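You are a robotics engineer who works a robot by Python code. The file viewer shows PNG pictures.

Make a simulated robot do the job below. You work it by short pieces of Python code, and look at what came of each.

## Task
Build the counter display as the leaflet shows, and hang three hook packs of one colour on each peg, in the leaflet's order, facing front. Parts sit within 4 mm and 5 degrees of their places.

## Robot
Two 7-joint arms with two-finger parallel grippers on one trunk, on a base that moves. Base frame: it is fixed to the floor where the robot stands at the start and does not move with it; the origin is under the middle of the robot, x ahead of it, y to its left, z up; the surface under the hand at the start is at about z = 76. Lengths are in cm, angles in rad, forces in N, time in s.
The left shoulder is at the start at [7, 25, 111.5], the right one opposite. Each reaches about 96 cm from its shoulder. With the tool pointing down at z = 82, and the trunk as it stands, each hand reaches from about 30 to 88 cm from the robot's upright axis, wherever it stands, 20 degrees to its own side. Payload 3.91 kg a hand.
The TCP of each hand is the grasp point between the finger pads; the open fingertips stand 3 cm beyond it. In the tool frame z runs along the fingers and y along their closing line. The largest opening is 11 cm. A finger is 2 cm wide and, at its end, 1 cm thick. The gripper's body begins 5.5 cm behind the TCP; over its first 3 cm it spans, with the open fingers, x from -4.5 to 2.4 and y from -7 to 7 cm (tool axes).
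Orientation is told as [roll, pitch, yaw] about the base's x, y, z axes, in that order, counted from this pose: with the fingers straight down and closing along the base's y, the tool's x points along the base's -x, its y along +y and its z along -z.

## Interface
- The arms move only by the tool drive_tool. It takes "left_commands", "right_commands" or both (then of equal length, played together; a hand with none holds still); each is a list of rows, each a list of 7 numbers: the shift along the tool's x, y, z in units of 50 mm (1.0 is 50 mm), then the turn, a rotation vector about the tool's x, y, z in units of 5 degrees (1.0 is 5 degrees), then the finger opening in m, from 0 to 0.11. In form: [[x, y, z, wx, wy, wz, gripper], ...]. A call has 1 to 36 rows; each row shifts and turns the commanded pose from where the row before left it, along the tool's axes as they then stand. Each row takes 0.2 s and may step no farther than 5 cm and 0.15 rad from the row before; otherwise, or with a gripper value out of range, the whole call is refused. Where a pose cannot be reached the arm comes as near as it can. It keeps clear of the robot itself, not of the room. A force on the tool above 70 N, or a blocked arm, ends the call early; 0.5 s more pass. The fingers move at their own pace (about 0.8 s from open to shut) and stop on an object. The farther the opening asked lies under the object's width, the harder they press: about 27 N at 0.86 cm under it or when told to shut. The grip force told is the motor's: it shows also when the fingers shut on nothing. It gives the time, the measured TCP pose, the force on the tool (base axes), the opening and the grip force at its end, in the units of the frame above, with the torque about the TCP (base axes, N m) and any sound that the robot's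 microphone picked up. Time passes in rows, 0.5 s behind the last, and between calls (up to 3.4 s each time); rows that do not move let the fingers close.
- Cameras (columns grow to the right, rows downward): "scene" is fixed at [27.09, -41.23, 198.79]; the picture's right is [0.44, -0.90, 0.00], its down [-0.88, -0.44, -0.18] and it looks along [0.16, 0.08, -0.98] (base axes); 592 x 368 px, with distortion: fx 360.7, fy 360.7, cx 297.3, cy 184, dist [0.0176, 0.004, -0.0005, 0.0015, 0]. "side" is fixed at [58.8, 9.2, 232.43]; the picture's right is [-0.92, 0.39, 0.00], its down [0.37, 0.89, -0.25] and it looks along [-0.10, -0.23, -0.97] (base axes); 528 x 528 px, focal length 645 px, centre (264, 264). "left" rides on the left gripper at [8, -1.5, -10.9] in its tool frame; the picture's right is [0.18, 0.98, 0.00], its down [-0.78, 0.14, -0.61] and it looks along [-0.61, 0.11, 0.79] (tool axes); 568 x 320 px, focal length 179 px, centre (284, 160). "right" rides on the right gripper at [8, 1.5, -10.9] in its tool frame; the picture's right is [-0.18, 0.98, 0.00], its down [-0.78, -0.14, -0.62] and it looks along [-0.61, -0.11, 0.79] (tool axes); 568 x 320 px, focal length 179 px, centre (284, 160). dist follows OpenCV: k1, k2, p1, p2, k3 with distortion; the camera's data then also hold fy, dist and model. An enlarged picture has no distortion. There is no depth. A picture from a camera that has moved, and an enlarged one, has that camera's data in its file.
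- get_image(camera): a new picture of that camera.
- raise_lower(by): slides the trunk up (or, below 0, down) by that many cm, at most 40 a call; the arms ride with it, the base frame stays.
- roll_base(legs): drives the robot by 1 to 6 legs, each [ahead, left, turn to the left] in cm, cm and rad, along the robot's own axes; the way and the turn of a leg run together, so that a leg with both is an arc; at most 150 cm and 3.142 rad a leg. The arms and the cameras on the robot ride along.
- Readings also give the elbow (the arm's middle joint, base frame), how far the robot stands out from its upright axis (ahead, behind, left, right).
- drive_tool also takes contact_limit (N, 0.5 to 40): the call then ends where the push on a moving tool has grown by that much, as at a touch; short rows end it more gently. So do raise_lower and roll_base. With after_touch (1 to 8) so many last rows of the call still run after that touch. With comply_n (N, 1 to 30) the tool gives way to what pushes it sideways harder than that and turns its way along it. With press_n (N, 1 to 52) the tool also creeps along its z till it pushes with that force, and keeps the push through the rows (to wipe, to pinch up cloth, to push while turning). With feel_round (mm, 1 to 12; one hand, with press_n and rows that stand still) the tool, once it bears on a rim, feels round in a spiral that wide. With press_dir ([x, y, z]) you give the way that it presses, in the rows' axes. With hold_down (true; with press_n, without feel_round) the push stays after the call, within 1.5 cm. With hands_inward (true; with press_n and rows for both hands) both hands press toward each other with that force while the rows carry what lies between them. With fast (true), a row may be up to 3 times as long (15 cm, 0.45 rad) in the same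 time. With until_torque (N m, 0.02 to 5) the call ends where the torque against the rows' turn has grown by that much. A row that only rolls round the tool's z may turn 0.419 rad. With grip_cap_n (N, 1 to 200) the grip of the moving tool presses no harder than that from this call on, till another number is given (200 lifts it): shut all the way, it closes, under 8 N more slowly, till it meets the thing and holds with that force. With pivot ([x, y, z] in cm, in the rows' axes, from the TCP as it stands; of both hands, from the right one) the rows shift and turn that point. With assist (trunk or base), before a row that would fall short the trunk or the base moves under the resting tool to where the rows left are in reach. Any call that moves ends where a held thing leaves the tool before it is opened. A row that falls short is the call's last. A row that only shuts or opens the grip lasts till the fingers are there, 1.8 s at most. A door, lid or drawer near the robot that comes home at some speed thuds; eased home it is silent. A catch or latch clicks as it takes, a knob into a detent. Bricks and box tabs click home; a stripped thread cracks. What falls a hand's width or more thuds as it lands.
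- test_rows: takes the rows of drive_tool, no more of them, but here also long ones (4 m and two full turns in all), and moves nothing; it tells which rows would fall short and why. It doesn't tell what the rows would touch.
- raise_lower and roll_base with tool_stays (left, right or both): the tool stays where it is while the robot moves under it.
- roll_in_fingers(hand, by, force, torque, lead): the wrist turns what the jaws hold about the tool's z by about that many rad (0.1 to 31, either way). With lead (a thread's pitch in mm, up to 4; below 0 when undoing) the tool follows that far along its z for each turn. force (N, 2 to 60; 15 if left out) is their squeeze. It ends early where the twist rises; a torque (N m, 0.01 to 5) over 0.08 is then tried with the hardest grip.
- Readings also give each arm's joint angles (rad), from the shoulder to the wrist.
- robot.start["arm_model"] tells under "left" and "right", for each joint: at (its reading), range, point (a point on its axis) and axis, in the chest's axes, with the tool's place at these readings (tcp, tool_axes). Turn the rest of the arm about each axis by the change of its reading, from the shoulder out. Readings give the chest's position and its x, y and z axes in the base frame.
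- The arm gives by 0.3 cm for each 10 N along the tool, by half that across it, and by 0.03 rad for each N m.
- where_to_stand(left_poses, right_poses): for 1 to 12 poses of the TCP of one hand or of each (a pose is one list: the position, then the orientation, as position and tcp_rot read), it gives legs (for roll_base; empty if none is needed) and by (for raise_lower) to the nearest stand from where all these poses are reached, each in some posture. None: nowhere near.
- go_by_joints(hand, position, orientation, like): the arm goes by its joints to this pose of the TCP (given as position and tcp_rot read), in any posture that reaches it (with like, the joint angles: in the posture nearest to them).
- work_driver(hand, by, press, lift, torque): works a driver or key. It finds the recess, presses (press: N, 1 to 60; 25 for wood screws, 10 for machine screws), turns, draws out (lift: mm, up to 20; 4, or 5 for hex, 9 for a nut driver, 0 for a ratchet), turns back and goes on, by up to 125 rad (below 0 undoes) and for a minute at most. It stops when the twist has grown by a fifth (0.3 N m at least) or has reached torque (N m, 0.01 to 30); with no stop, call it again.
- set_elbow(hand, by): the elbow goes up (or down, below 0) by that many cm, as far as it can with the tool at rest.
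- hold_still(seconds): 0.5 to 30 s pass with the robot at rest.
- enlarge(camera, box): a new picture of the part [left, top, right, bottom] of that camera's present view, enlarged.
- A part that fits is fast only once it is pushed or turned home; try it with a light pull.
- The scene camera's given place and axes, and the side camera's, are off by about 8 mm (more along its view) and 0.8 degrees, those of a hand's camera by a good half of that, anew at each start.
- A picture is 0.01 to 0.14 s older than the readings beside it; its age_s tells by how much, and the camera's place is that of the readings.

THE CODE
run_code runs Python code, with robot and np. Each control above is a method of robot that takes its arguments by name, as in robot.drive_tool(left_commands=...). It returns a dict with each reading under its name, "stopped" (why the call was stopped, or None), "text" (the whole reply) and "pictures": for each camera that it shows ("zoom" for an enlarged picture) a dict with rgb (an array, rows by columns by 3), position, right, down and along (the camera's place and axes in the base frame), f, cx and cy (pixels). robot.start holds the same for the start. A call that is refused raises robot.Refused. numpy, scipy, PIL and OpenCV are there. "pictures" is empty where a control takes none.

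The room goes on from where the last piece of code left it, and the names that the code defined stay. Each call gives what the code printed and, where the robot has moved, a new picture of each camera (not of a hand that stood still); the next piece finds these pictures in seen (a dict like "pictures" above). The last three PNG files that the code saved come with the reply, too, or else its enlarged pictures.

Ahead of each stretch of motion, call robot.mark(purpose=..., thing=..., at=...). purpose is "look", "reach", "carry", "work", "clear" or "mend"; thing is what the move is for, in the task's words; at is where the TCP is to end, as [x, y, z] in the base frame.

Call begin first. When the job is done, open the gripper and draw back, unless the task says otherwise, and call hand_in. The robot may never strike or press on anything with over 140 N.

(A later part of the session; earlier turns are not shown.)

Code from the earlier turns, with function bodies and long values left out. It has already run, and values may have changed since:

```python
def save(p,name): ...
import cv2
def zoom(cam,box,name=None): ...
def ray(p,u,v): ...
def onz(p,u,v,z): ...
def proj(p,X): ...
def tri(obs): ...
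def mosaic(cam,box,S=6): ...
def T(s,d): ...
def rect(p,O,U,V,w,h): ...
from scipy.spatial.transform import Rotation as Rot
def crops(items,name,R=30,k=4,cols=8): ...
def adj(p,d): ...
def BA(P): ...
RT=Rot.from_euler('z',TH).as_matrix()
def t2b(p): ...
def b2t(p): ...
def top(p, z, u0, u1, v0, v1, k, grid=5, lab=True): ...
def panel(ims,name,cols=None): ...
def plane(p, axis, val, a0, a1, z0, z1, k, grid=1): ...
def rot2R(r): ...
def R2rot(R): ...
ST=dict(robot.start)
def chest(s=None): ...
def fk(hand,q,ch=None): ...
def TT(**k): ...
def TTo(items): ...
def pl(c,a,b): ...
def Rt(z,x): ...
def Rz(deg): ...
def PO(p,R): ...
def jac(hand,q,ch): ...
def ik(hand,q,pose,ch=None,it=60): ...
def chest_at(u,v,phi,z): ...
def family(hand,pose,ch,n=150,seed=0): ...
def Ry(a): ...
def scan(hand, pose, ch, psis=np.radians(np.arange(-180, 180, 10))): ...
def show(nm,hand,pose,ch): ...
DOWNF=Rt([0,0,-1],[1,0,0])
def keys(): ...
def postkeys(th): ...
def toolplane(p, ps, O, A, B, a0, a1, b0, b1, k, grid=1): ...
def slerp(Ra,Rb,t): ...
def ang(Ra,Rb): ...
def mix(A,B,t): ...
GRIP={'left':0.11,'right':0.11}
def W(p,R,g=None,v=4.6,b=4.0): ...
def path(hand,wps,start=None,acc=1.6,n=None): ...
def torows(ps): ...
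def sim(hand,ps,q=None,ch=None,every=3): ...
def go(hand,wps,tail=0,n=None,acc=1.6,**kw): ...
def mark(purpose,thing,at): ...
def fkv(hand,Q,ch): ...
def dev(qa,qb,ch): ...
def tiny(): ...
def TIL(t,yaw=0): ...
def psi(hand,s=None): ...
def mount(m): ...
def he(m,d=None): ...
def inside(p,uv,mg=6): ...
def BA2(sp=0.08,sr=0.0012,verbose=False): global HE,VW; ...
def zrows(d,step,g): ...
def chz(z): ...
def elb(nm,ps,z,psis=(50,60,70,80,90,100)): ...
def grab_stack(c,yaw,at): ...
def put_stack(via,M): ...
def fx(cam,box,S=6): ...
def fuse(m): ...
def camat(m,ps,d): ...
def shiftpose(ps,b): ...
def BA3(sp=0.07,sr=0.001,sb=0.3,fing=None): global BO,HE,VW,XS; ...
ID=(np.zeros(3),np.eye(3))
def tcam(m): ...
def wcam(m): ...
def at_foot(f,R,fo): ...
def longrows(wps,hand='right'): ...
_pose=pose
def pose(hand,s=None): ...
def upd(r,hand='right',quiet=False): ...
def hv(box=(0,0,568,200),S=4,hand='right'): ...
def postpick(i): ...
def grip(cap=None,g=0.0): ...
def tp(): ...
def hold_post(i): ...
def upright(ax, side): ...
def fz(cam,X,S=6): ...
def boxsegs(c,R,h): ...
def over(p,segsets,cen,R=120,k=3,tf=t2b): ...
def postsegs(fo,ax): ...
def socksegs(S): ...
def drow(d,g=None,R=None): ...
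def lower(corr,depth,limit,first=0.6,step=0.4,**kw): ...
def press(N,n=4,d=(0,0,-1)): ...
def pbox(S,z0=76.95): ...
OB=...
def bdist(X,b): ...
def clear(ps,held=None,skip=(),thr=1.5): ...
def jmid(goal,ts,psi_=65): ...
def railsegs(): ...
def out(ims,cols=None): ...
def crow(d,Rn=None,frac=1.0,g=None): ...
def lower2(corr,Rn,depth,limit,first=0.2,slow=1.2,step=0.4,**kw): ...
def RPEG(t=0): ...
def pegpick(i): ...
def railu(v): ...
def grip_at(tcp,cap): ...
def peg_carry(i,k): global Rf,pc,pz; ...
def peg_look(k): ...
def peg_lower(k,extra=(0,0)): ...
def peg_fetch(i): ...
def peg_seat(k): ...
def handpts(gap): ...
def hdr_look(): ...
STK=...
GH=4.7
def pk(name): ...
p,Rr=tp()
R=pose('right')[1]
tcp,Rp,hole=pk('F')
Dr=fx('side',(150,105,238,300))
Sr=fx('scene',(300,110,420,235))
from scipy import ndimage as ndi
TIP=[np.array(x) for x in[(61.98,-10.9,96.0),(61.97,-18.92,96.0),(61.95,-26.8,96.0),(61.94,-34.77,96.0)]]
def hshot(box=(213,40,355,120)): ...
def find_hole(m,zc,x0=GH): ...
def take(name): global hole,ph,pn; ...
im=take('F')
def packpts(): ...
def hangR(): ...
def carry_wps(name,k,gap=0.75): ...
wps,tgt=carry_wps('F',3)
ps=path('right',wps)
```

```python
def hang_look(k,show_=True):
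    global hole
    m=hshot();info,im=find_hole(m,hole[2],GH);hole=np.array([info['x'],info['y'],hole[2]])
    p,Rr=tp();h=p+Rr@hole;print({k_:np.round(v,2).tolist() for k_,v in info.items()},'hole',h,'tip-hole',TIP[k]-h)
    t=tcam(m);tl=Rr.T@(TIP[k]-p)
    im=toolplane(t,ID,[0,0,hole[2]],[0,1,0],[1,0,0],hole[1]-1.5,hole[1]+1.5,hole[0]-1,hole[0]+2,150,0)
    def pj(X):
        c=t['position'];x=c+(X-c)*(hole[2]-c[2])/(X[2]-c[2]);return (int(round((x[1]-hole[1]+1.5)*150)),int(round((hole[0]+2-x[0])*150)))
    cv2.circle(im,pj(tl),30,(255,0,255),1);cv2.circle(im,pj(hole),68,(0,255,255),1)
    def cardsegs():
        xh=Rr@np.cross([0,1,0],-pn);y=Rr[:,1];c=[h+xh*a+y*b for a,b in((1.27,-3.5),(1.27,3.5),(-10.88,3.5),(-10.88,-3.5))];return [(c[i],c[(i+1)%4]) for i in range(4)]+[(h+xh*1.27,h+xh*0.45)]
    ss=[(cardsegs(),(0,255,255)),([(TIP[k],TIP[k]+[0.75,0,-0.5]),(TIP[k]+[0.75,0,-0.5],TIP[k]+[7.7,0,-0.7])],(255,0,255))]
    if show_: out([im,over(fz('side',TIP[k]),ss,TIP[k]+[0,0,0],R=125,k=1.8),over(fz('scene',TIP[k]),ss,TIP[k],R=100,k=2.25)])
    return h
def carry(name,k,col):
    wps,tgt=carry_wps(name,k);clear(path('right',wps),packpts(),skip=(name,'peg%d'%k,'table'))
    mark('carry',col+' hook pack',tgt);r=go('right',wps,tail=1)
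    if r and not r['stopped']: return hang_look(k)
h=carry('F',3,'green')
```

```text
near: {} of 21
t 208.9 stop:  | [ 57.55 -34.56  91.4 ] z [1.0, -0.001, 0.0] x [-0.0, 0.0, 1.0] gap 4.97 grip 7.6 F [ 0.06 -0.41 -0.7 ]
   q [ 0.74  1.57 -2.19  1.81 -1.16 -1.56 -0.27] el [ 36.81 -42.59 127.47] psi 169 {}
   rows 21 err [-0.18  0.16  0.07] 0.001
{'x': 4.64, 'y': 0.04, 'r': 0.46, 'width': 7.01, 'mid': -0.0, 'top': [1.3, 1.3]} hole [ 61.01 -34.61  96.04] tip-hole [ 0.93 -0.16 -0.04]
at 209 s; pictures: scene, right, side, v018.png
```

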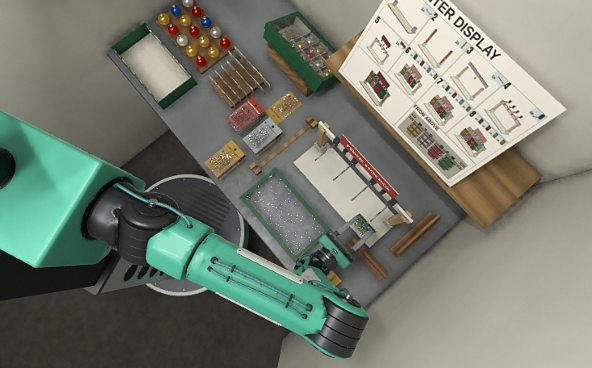

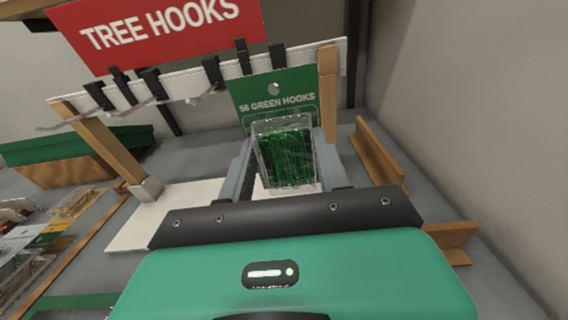

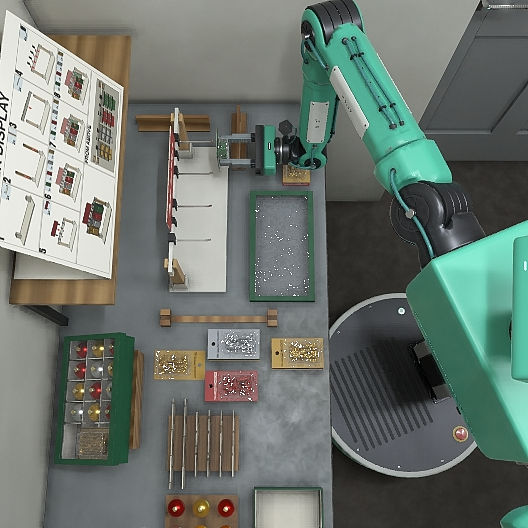

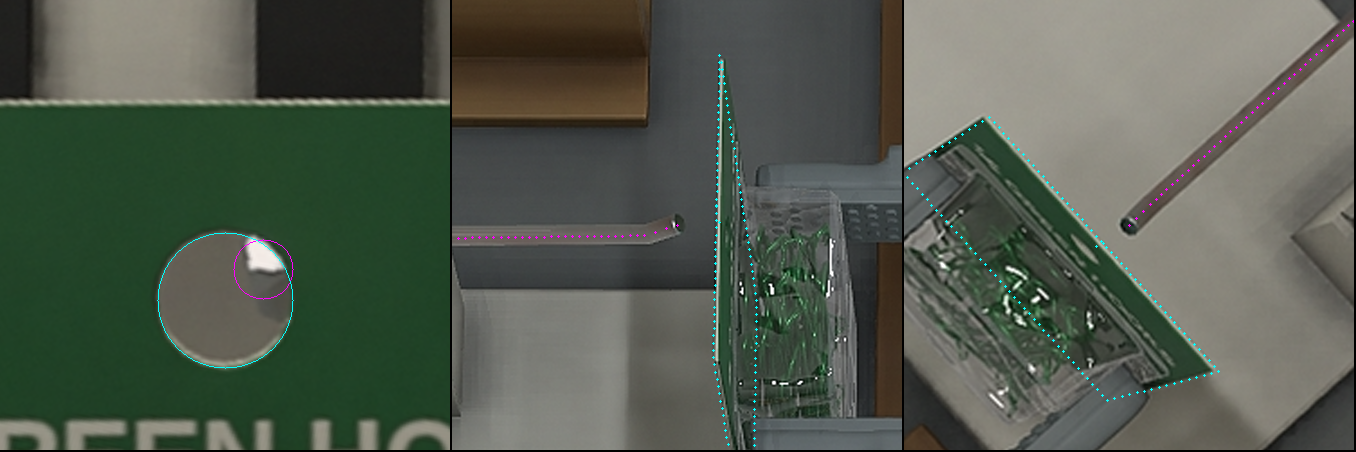

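```python
LAY=[68.3,65.8,63.35]
def thread(k,layer,adjust=(0,0),limit=2.5):
    p,Rr=tp();h=p+Rr@hole;T_=TIP[k]+[0,*adjust];ue=LAY[layer]
    rod=lambda u:T_[2]-0.5-(u-T_[0]-0.77)*0.029
    pts=[np.array([(h[0]+T_[0]-0.3)/2,T_[1],T_[2]+0.03]),T_+[-0.3,0,0.04],T_+[0,0,0.0],T_+[0.27,0,-0.16],T_+[0.54,0,-0.33],T_+[0.82,0,-0.48]]
    n=max(1,int(np.ceil((ue-pts[-1][0])/0.5)));us=np.linspace(pts[-1][0],ue,n+1)[1:]
    pts+=[np.array([u,T_[1],rod(u)-0.04]) for u in us];pts[-1][2]-=0.1
    rows=[drow(b-a) for a,b in zip([h]+pts[:-1],pts)]
    mark('work','hook pack onto its peg',pts[-1]-Rr@hole)
    r=upd(robot.drive_tool(right_commands=rows,contact_limit=limit))
    info,im=find_hole(hshot(),hole[2],GH);p,Rr=tp();print('hole now',p+Rr@hole,{k_:np.round(v,2).tolist() for k_,v in info.items()})
    c=p+Rr@hole;out([im[:,250:650],over(fz('side',c),[],c,R=125,k=1.5)]);return r
TIP=[t+[0,0,0.04] for t in TIP]
r=thread(3,0,(-0.03,0))
```

```text
t 212.9 stop:  | [ 64.96 -34.82  90.55] z [1.0, -0.003, -0.001] x [0.001, -0.001, 1.0] gap 4.97 grip 7.0 F [-0.07 -0.35  0.2 ]
   q [ 0.79  1.52 -2.1   1.68 -1.11 -1.4  -0.24] el [ 38.15 -41.72 126.29] psi 157 {}
hole now [ 68.42 -34.87  95.18] {'x': 4.68, 'y': 0.04, 'r': 0.43, 'width': 7.02, 'mid': -0.01, 'top': [1.26, 1.26]}
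at 213 s; pictures: scene, right, side, v019.png
```

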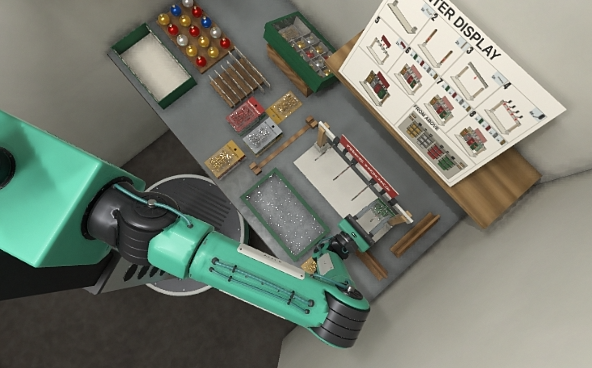

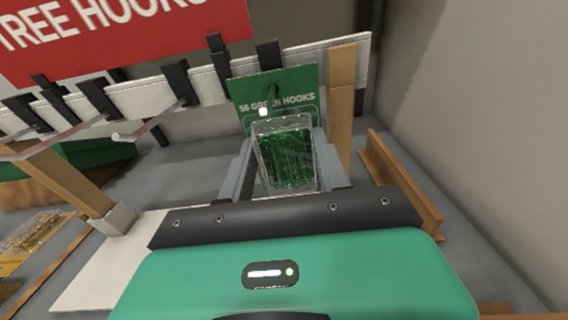

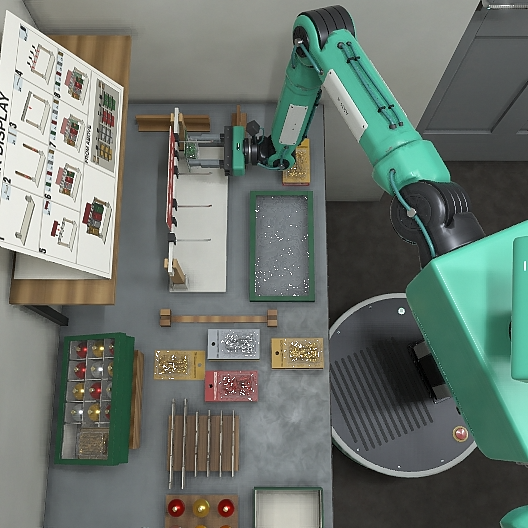

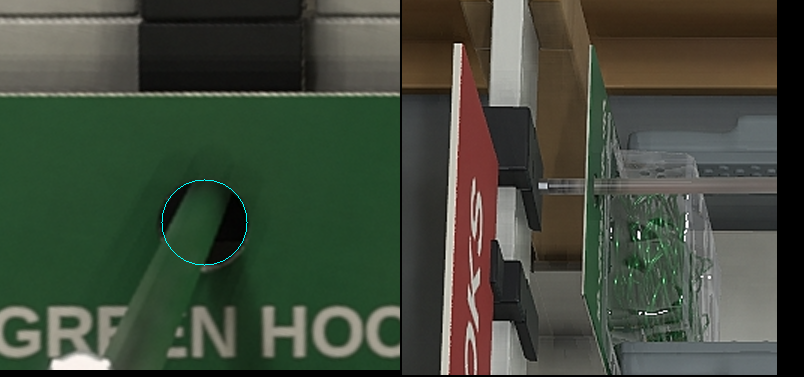

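```python
def fetch_wps(name):
    p,Rr=tp();R=pose('right')[1];tcp,Rp,_=pk(name)
    back=np.array([min(p[0]-5,55.5),p[1],p[2]+0.4]);up=tcp.copy();up[2]=max(tcp[2]+5,89.5)
    mid=[47,0.5*(p[1]+tcp[1])+(3 if name=='F' else 0),93.5]
    return [W(back,R,0.062,v=3.5,b=3),W(mid,slerp(R,Rp,0.5),0.064,b=8),W(up,Rp,0.064,b=2.5),W(tcp,Rp,0.064,v=2)],tcp
def fetch(name,col,release=True):
    p,_=tp()
    if release:
        mark('clear','hook pack',[55.5,p[1],p[2]]);upd(robot.drive_tool(right_commands=[[0,0,0,0,0,0,0.062]]*2));GRIP['right']=0.062
    wps,tcp=fetch_wps(name);clear(path('right',wps),skip=(name,'table'))
    mark('reach',col+' hook pack',tcp);r=go('right',wps,tail=1);return r and not r['stopped']
def packs_top():
    Dr=fx('side',(150,105,238,300));Sr=fx('scene',(300,110,420,245))
    return [top(p_,96.4,59,72,-43.5,-2,30,1) for p_ in(Dr,Sr)]
ok=fetch('M2','red')
out(packs_top(),1)
```

```text
t 213.7 stop:  | [ 65.03 -34.91  90.54] z [1.0, -0.001, 0.004] x [-0.004, 0.004, 1.0] gap 6.26 grip 0.0 F [-0.21 -0.16 -0.28]
   q [ 0.79  1.52 -2.1   1.68 -1.11 -1.41 -0.24] el [ 38.44 -41.72 126.25] psi 158 {}
near: {('hand', 'rpost'): (1.1, 0), ('hand', 'div'): (1.1, 19)} of 20
TEST: right hand would fall short: row 9, 10, 11 (row 9: joint 4 at its end (1 is at the shoulder); short by 1.2 cm and 0.035 rad; another posture of the arm reaches the last pose; with assist the robot looks for a place from which the rows are in reach)
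at 216 s; pictures: scene, right, side, v020.png
```

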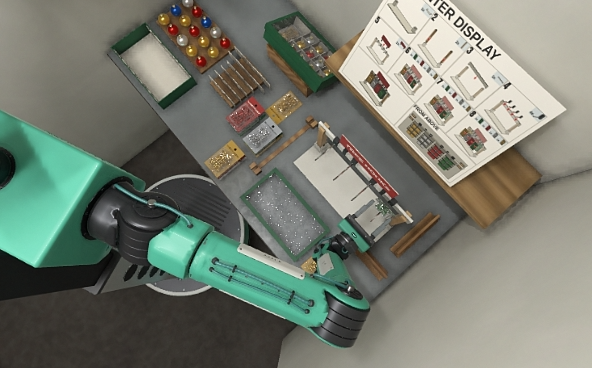

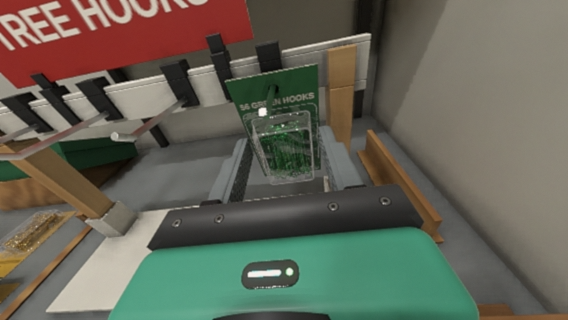

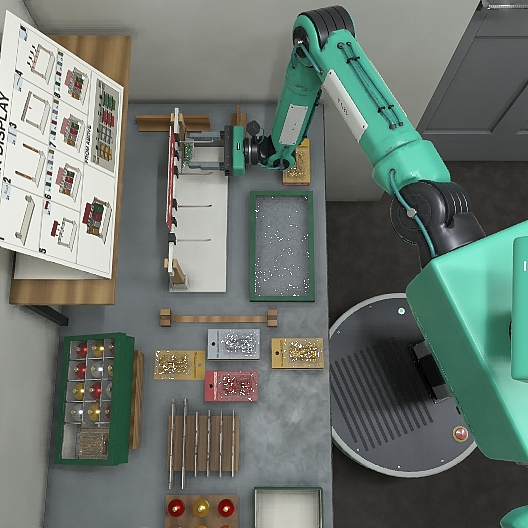

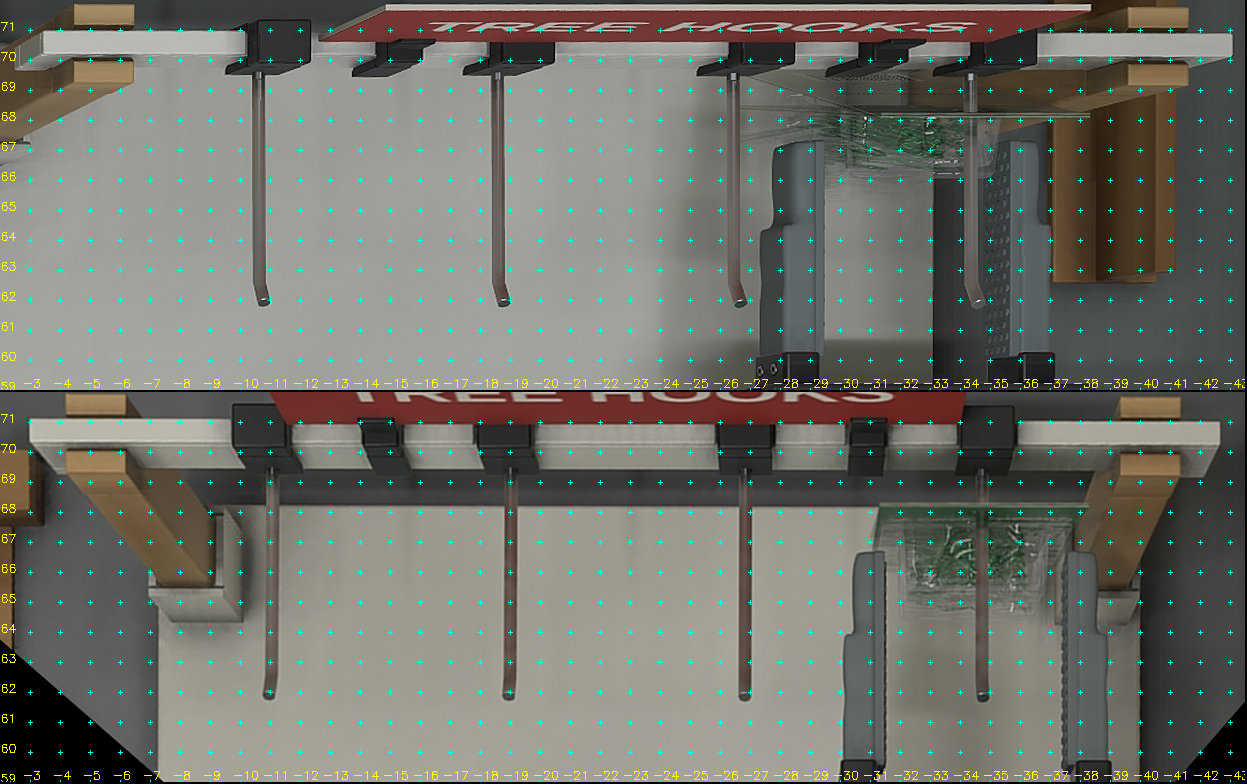

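```python
h=ST['robot x, y, heading'][2];d=Rot.from_euler('z',-h).as_matrix()[:2,:2]@t2b([-8,0,0])[:2]
p,_=tp();mark('clear','green hook pack',p+[-8,0,0])
upd(robot.roll_base(legs=[[float(d[0]),float(d[1]),0.0]]))
def fetch_wps(name):
    p,Rr=tp();R=pose('right')[1];tcp,Rp,_=pk(name)
    back=np.array([55.5,p[1],p[2]+0.3]);up=tcp.copy();up[2]=max(tcp[2]+5,89.5)
    mid=[48.5,0.5*(p[1]+tcp[1])+(3 if name=='F' else 0),93]
    return [W(back,R,0.062,v=3.5,b=3),W(mid,slerp(R,Rp,0.5),0.064,b=8),W(up,Rp,0.064,b=2.5),W(tcp,Rp,0.064,v=2)],tcp
OB['gpack']=(65.8,71,-38.4,-31.2,84,96.6)
ok=fetch('M2','red',release=False)
```

```text
t 217.3 stop:  | [ 56.92 -34.98  90.54] z [1.0, -0.004, -0.001] x [0.001, 0.003, 1.0] gap 6.26 grip 0.0 F [ 0.35 -0.07  0.1 ]
   q [ 0.79  1.52 -2.1   1.68 -1.11 -1.4  -0.24] el [ 29.94 -41.64 126.46] psi 157 {}
near: {('hand', 'div'): (1.1, 17)} of 18
t 221.4 stop:  | [57.7  20.02 84.08] z [-0.003, 0.001, -1.0] x [1.0, 0.003, -0.003] gap 6.38 grip 0.1 F [ 0.68  0.72 -0.8 ]
   q [ 1.16  0.63 -1.67  1.58  1.22 -1.24 -1.73] el [ 49.83 -14.42 115.85] psi 91 {}
   rows 18 err [-0.08  0.1   0.12] 0.005
at 221 s; pictures: scene, right, left, side
```

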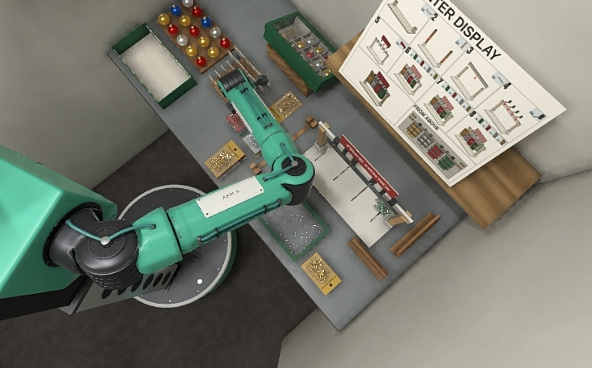

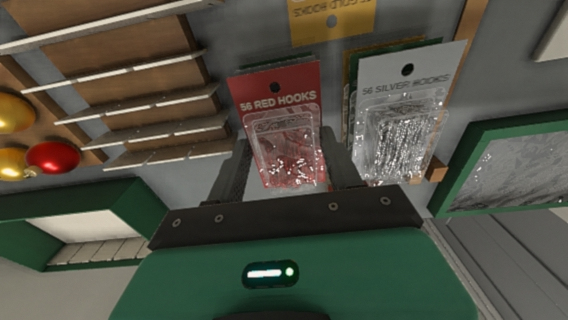

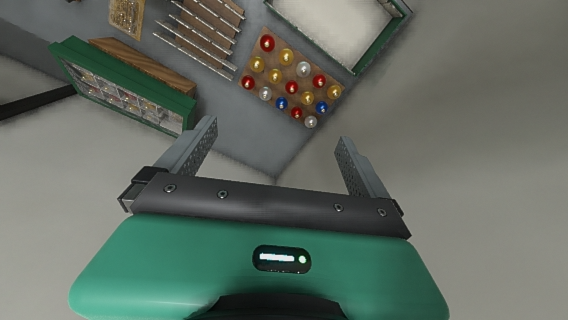

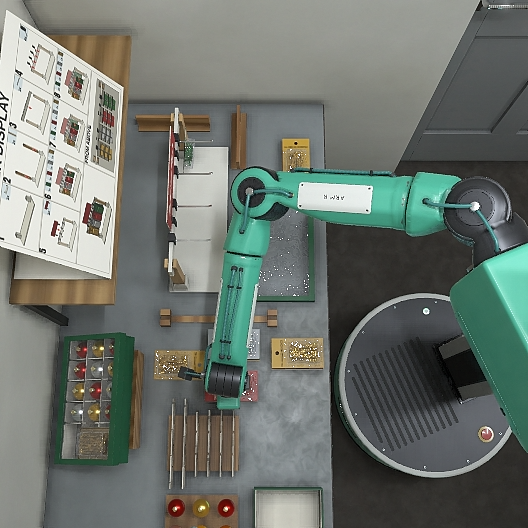

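```python
def clear(ps,held=None,skip=(),thr=1.5):
    out={}
    for i,P_ in enumerate(ps):
        p,R=b2t(P_[0]),RT.T@P_[1]
        for nm,pts in(('hand',handpts(max(P_[2]*100,ST['right_finger_gap'] if P_[2]==0 else 0))),('held',held)):
            if pts is None: continue
            X=pts@R.T+p
            for k,b in OB.items():
                if k in skip: continue
                dd=bdist(X,b).min()
                if dd<thr and dd<out.get((nm,k),(99,))[0]: out[nm,k]=(round(float(dd),1),i)
    print('near:',out,'of',len(ps));return min([v[0] for v in out.values()]+[9])
def stack_top(name):
    b=list(OB[name]);b[5]=75.95+2.33*STK[name][2];OB[name]=tuple(b)
stack_top('F')
def carry(name,k,col):
    stack_top(name);wps,tgt=carry_wps(name,k)
    if clear(path('right',wps),packpts(),skip=(name,'peg%d'%k,'table'))<0.5: print('too close');return
    mark('carry',col+' hook pack',tgt);r=go('right',wps,tail=1)
    if r and not r['stopped']: return hang_look(k)
im=take('M2');h=carry('M2',2,'red')
```

```text
t 222.9 stop:  | [57.76 19.95 84.08] z [-0.002, -0.001, -1.0] x [1.0, 0.003, -0.002] gap 4.95 grip 6.6 F [-0.01 -0.03 -0.13]
   q [ 1.16  0.63 -1.67  1.58  1.22 -1.24 -1.73] el [ 50.11 -14.27 115.89] psi 91 {}
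expected [4.72 0.04 3.41] {'x': 4.74, 'y': 0.05, 'r': 0.43, 'width': 7.0, 'mid': -0.02, 'top': [1.3, 1.29]}
near: {} of 18
t 226.8 stop:  | [ 57.76 -26.87  91.23] z [1.0, -0.005, 0.002] x [-0.002, -0.003, 1.0] gap 4.95 grip 7.2 F [-0.21  0.24 -0.3 ]
   q [ 0.74  1.47 -1.97  1.82 -1.04 -1.42 -0.45] el [ 31.38 -40.98 124.65] psi 147 {}
   rows 18 err [-0.02 -0.12 -0.07] 0.007
{'x': 4.7, 'y': 0.05, 'r': 0.46, 'width': 6.99, 'mid': -0.0, 'top': [1.31, 1.3]} hole [ 61.16 -26.95  95.94] tip-hole [0.79 0.15 0.1 ]
at 227 s; pictures: scene, right, side, v021.png
```

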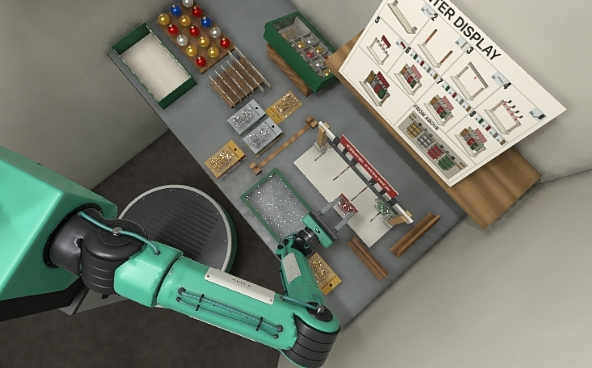

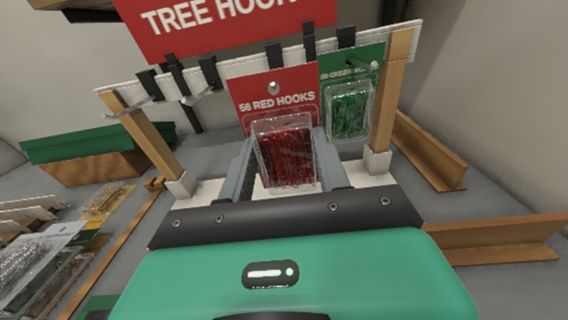

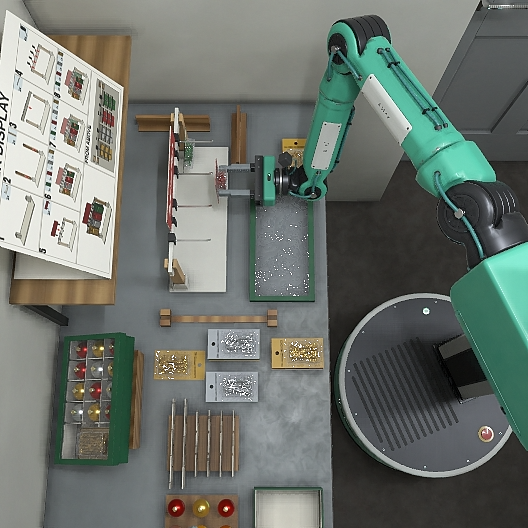

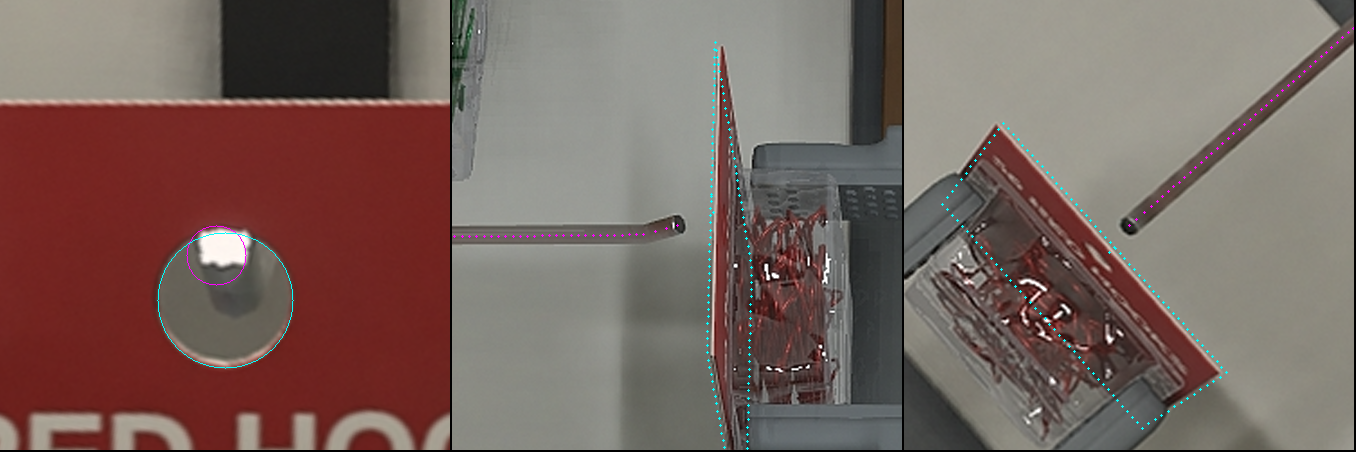

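```python
def hang(k,layer,adjust,nxt=None,col=None):
    r=thread(k,layer,adjust);p,Rr=tp();u=(p+Rr@hole)[0]
    if r['stopped'] or abs(u-LAY[layer])>0.5: print('check!');return False
    v=TIP[k][1];OB['pack%d'%k]=(LAY[layer]-2.4,71,v-3.6,v+3.6,84,96.6)
    if nxt: return fetch(nxt,col)
def fetch(name,col,release=True):
    p,_=tp()
    if release:
        mark('clear','hook pack',[55.5,p[1],p[2]]);upd(robot.drive_tool(right_commands=[[0,0,0,0,0,0,0.062]]*2),quiet=True);GRIP['right']=0.062
    wps,tcp=fetch_wps(name);ps=path('right',wps)
    if clear(ps[3:],skip=(name,'table'))<0.4: print('too close');return False
    mark('reach',col+' hook pack',tcp);r=go('right',wps,tail=1);return r and not r['stopped']
del OB['gpack'];OB['pack3']=(65.9,71,-38.4,-31.2,84,96.6)
if hang(2,0,(-0.04,0.04),'M1','silver'):
    im=take('M1');h=carry('M1',1,'silver')
```

```text
t 230.9 stop:  | [ 64.6  -26.63  90.43] z [1.0, -0.005, 0.003] x [-0.003, -0.004, 1.0] gap 4.95 grip 7.3 F [-0.57 -0.45  1.  ]
   q [ 0.85  1.4  -1.97  1.67 -0.99 -1.29 -0.41] el [ 33.92 -39.23 123.23] psi 141 {}
hole now [ 68.   -26.71  95.14] {'x': 4.73, 'y': 0.05, 'r': 0.44, 'width': 6.99, 'mid': -0.0, 'top': [1.27, 1.27]}
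near: {} of 15
t 235.7 stop:  | [57.28  9.9  83.92] z [-0.003, -0.0, -1.0] x [1.0, -0.001, -0.003] gap 6.34 grip 0.0 F [-0.98 -0.51 -1.2 ]
   q [ 1.18  0.85 -1.75  1.72  1.22 -1.15 -1.78] el [ 47.56 -22.43 118.67] psi 98 {}
   rows 18 err [-0.05 -0.22 -0.04] 0.003
t 237.6 stop:  | [57.33  9.92 83.98] z [0.001, -0.001, -1.0] x [1.0, -0.0, 0.001] gap 4.96 grip 7.1 F [-0.16  0.16  0.16]
   q [ 1.18  0.85 -1.75  1.72  1.21 -1.15 -1.78] el [ 47.56 -22.43 118.67] psi 98 {}
expected [ 4.7  -0.2   3.33] {'x': 4.7, 'y': 0.06, 'r': 0.43, 'width': 7.03, 'mid': -0.0, 'top': [1.31, 1.31]}
near: {} of 17
t 241.2 stop:  | [ 57.99 -18.74  91.28] z [1.0, 0.002, 0.005] x [-0.005, 0.002, 1.0] gap 4.96 grip 7.2 F [0.19 0.84 0.1 ]
   q [ 0.87  1.37 -2.05  1.92 -0.96 -1.5  -0.62] el [ 34.58 -38.92 122.27] psi 139 {}
   rows 17 err [ 0.09  0.12 -0.06] 0.005
{'x': 4.72, 'y': 0.04, 'r': 0.44, 'width': 7.11, 'mid': 0.06, 'top': [1.26, 1.25]} hole [ 61.29 -18.76  96.01] tip-hole [ 0.68 -0.16  0.03]
at 241 s; pictures: scene, right, side, v022.png, v023.png
```

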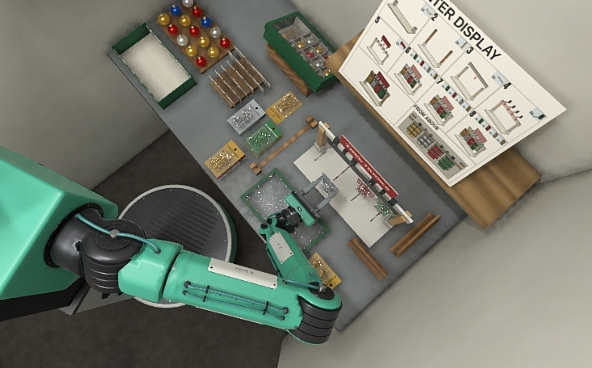

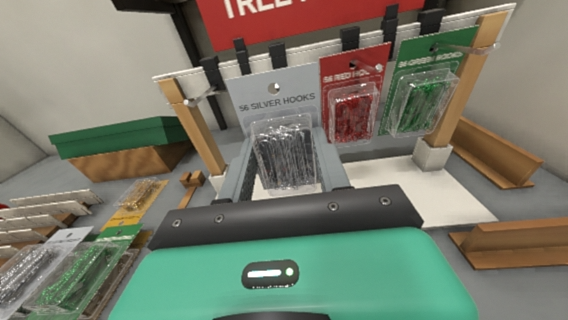

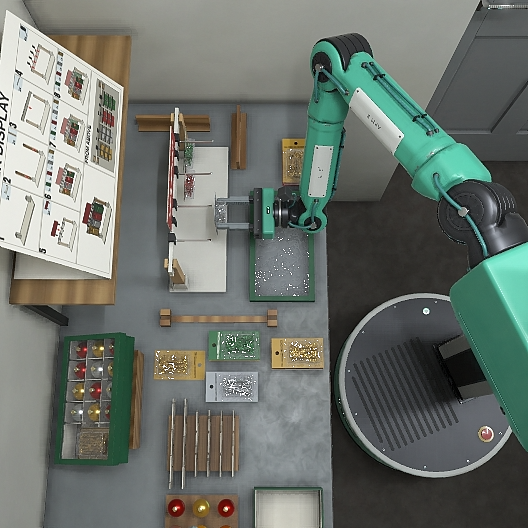

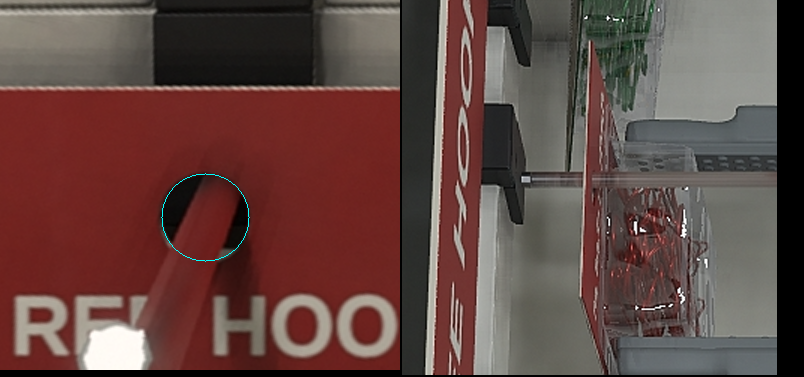

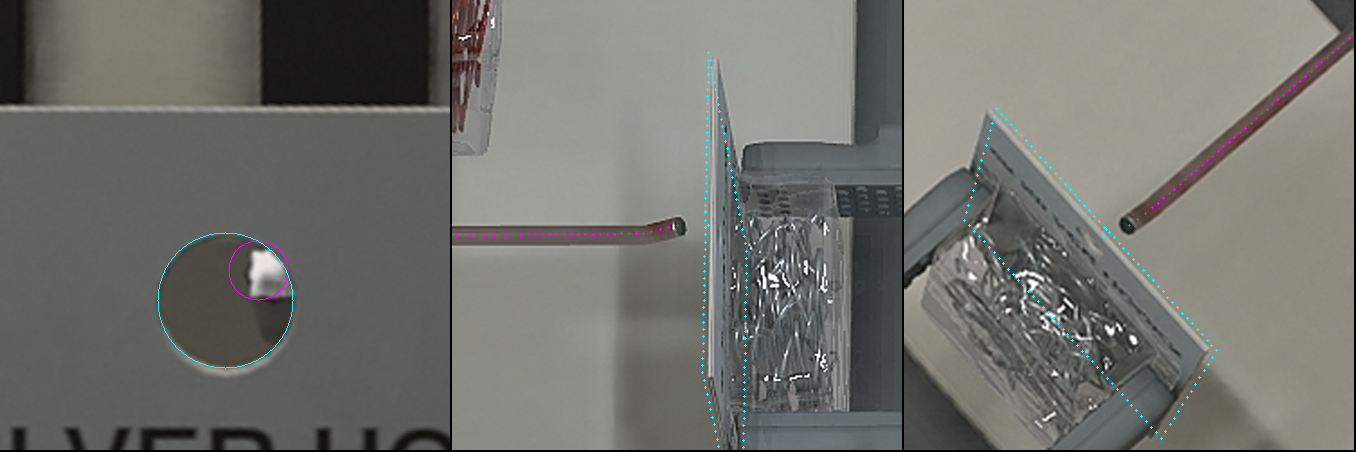

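```python
if hang(1,0,(-0.05,0.0),'d','gold'):
    im=take('d');h=carry('d',0,'gold')
```

```text
t 245.7 stop: stopped in row 18 (right hand): the force on the tool changed by as mu | [ 64.94 -18.87  90.43] z [1.0, 0.002, 0.009] x [-0.009, 0.003, 1.0] gap 4.96 grip 6.9 F [-0.91 -0.16  2.5 ]
   q [ 0.92  1.3  -2.    1.75 -0.9  -1.37 -0.58] el [ 36.53 -37.11 121.62] psi 134 {}
hole now [ 68.23 -18.89  95.18] {'x': 4.7, 'y': 0.05, 'r': 0.44, 'width': 7.01, 'mid': -0.02, 'top': [1.32, 1.31]}
check!
at 246 s; pictures: scene, right, side, v024.png
```

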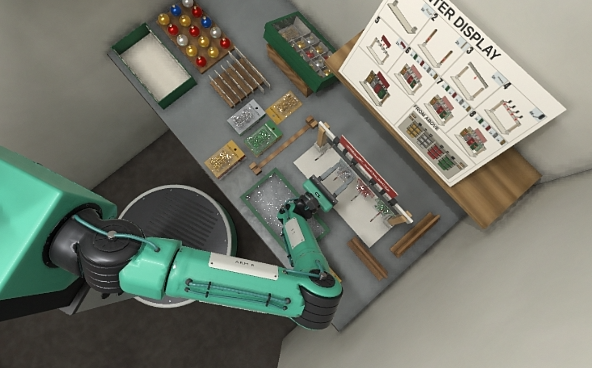

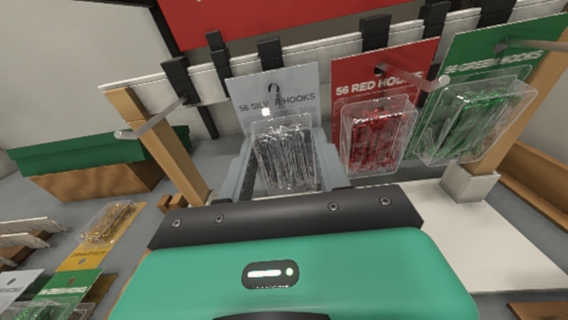

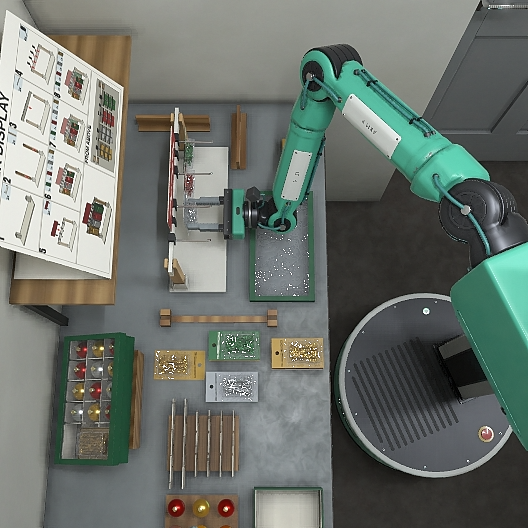

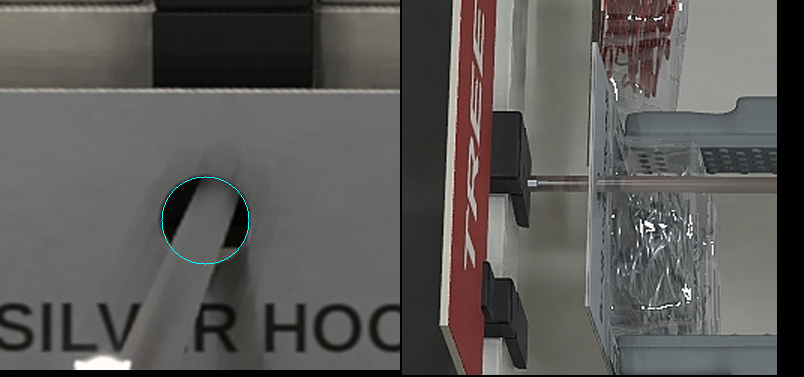

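```python
def thread(k,layer,adjust=(0,0),limit=2.5):
    p,Rr=tp();h=p+Rr@hole;T_=TIP[k]+[0,*adjust];ue=LAY[layer]+0.08
    rod=lambda u:T_[2]-0.5-(u-T_[0]-0.77)*0.026
    pts=[np.array([(h[0]+T_[0]-0.25)/2,T_[1],T_[2]+0.03]),T_+[-0.25,0,0.04],T_+[0.05,0,0.0],T_+[0.32,0,-0.16],T_+[0.59,0,-0.33],T_+[0.87,0,-0.47]]
    n=max(1,int(np.ceil((ue-pts[-1][0])/0.5)));us=np.linspace(pts[-1][0],ue,n+1)[1:]
    pts+=[np.array([u,T_[1],rod(u)]) for u in us];pts[-1][2]-=0.04
    rows=[drow(b-a) for a,b in zip([h]+pts[:-1],pts)]
    mark('work','hook pack onto its peg',pts[-1]-Rr@hole)
    r=upd(robot.drive_tool(right_commands=rows,contact_limit=limit))
    info,im=find_hole(hshot(),hole[2],GH);p,Rr=tp();print('hole now',p+Rr@hole,{k_:np.round(v,2).tolist() for k_,v in info.items()})
    r['moved']=abs(info['x']-hole[0])>0.2 or abs(np.mean(info['top'])-1.29)>0.15
    c=p+Rr@hole;out([im[:,250:650],over(fz('side',c),[],c,R=125,k=1.5)]);return r
def hang(k,layer,adjust,nxt=None,col=None):
    r=thread(k,layer,adjust);p,Rr=tp();u=(p+Rr@hole)[0]
    if r['stopped'] or r['moved'] or abs(u-LAY[layer])>0.5: print('check!');return False
    v=TIP[k][1];OB['pack%d'%k]=(LAY[layer]-2.4,71,v-3.6,v+3.6,84,96.6)
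    if nxt: return fetch(nxt,col)
OB['pack1']=(65.9,71,-22.5,-15.3,84,96.6)
if fetch('d','gold'):
    im=take('d');h=carry('d',0,'gold')
```

```text
near: {} of 16
t 251.3 stop:  | [42.21 12.32 83.78] z [0.004, -0.004, -1.0] x [1.0, 0.008, 0.004] gap 6.38 grip 0.0 F [-0.02 -0.22  3.6 ]
   q [ 1.08  0.83 -1.79  2.07  0.96 -1.25 -1.38] el [ 46.77 -22.16 115.61] psi 92 {}
   rows 19 err [-0.06  0.06 -0.18] 0.007
t 253.0 stop:  | [42.32 12.26 83.8 ] z [0.002, -0.001, -1.0] x [1.0, 0.009, 0.002] gap 4.97 grip 7.5 F [-0.39  0.06  3.95]
   q [ 1.08  0.83 -1.79  2.07  0.96 -1.25 -1.38] el [ 47.05 -22.68 115.93] psi 93 {}
expected [ 4.65 -0.03  3.15] {'x': 4.76, 'y': 0.03, 'r': 0.43, 'width': 6.99, 'mid': 0.0, 'top': [1.29, 1.31]}
near: {} of 17
t 256.6 stop:  | [ 58.23 -10.86  91.37] z [1.0, 0.006, -0.0] x [0.0, 0.002, 1.0] gap 4.93 grip 7.6 F [-0.13  0.05 -0.2 ]
   q [ 0.91  1.22 -2.05  1.96 -0.87 -1.59 -0.76] el [ 38.16 -35.35 119.35] psi 128 {}
   rows 17 err [0.13 0.01 0.09] 0.007
{'x': 4.73, 'y': 0.03, 'r': 0.46, 'width': 7.03, 'mid': -0.02, 'top': [1.29, 1.3]} hole [ 61.37 -10.86  96.1 ] tip-hole [ 0.61 -0.04 -0.06]
at 257 s; pictures: scene, right, side, v025.png
```

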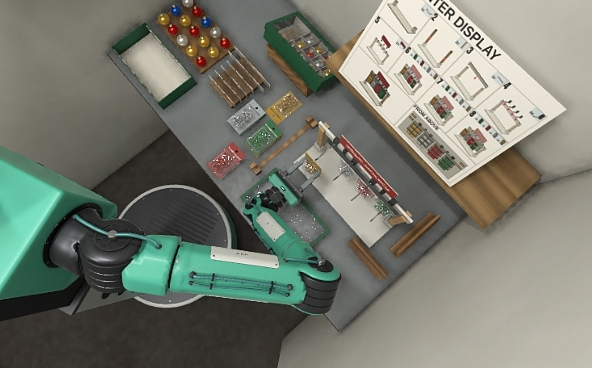

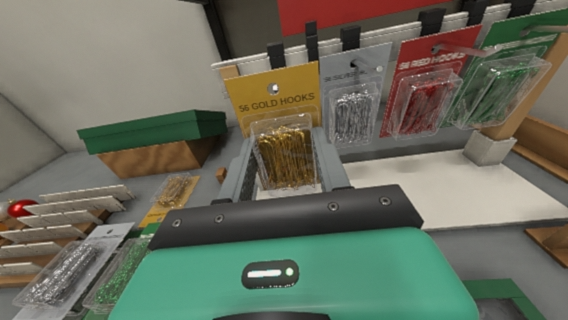

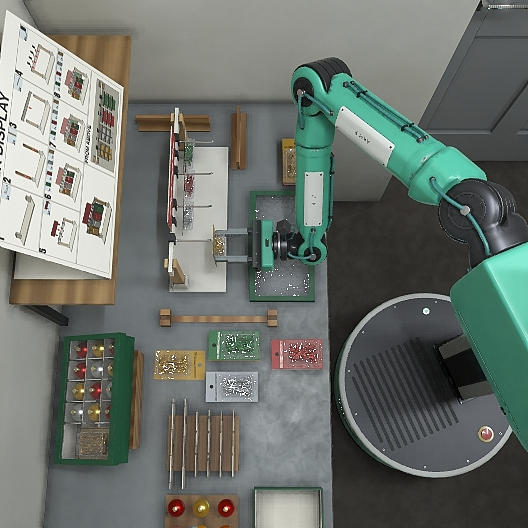

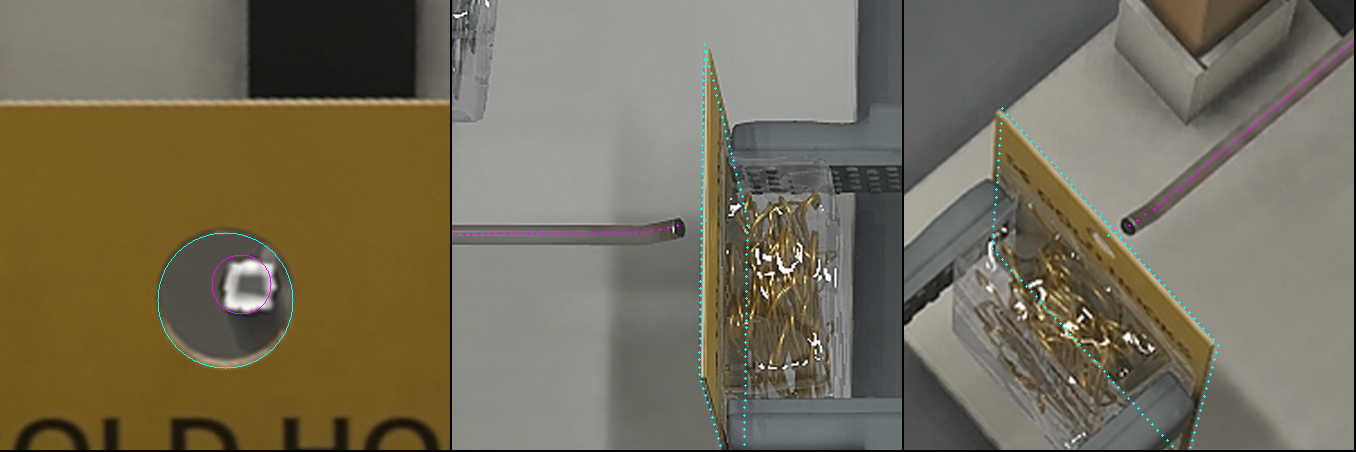

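```python
def pk(name):
    h,yw,n=STK[name];d=np.array([np.cos(np.radians(yw)),np.sin(np.radians(yw))]);zc=76.0+2.33*(n-1)
    return np.r_[h-GH*d,zc+3.45],Rz(yw)@DOWNF,np.r_[h,zc]
def stacks_view():
    Dm=fx('side',(190,320,330,408));Df=fz('side',[41.7,-38,78]);ims=[]
    for n,(h,yw,c) in STK.items():
        if c==0: continue
        z=76+2.33*(c-1);p_=Df if n=='F' else Dm
        u0,u1,v0,v1=(h[0]-7,h[0]+7,h[1]-2,h[1]+12) if n=='F' else (h[0]-12,h[0]+2,h[1]-7,h[1]+7)
        im=top(p_,z,u0,u1,v0,v1,25,0);d=np.array([np.cos(np.radians(yw)),np.sin(np.radians(yw))]);w=np.array([-d[1],d[0]])
        px=lambda X:(int(round((v1-X[1])*25)),int(round((u1-X[0])*25)))
        cv2.circle(im,px(h),12,(0,255,255),1)
        for a in(1.27,-10.88):
            for b in(-3.5,3.5): cv2.drawMarker(im,px(h+a*d+b*w),(0,255,255),cv2.MARKER_CROSS,9,1)
        ims.append(im)
    out(ims)
stacks_view()
if hang(0,0,(-0.05,0.02),'M1','green'):
    im=take('M1');h=carry('M1',3,'green')
```

```text
t 260.6 stop:  | [ 65.06 -10.76  90.8 ] z [1.0, 0.005, -0.0] x [0.0, 0.001, 1.0] gap 4.93 grip 7.0 F [ 0.06 -0.41 -0.2 ]
   q [ 0.98  1.18 -2.02  1.81 -0.8  -1.45 -0.72] el [ 39.66 -33.76 119.37] psi 125 {}
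hole now [ 68.21 -10.76  95.53] {'x': 4.77, 'y': 0.04, 'r': 0.44, 'width': 6.99, 'mid': -0.0, 'top': [1.25, 1.31]}
near: {('hand', 'holder'): (0.2, 16)} of 17
too close
at 262 s; pictures: scene, right, side, v026.png, v027.png
```

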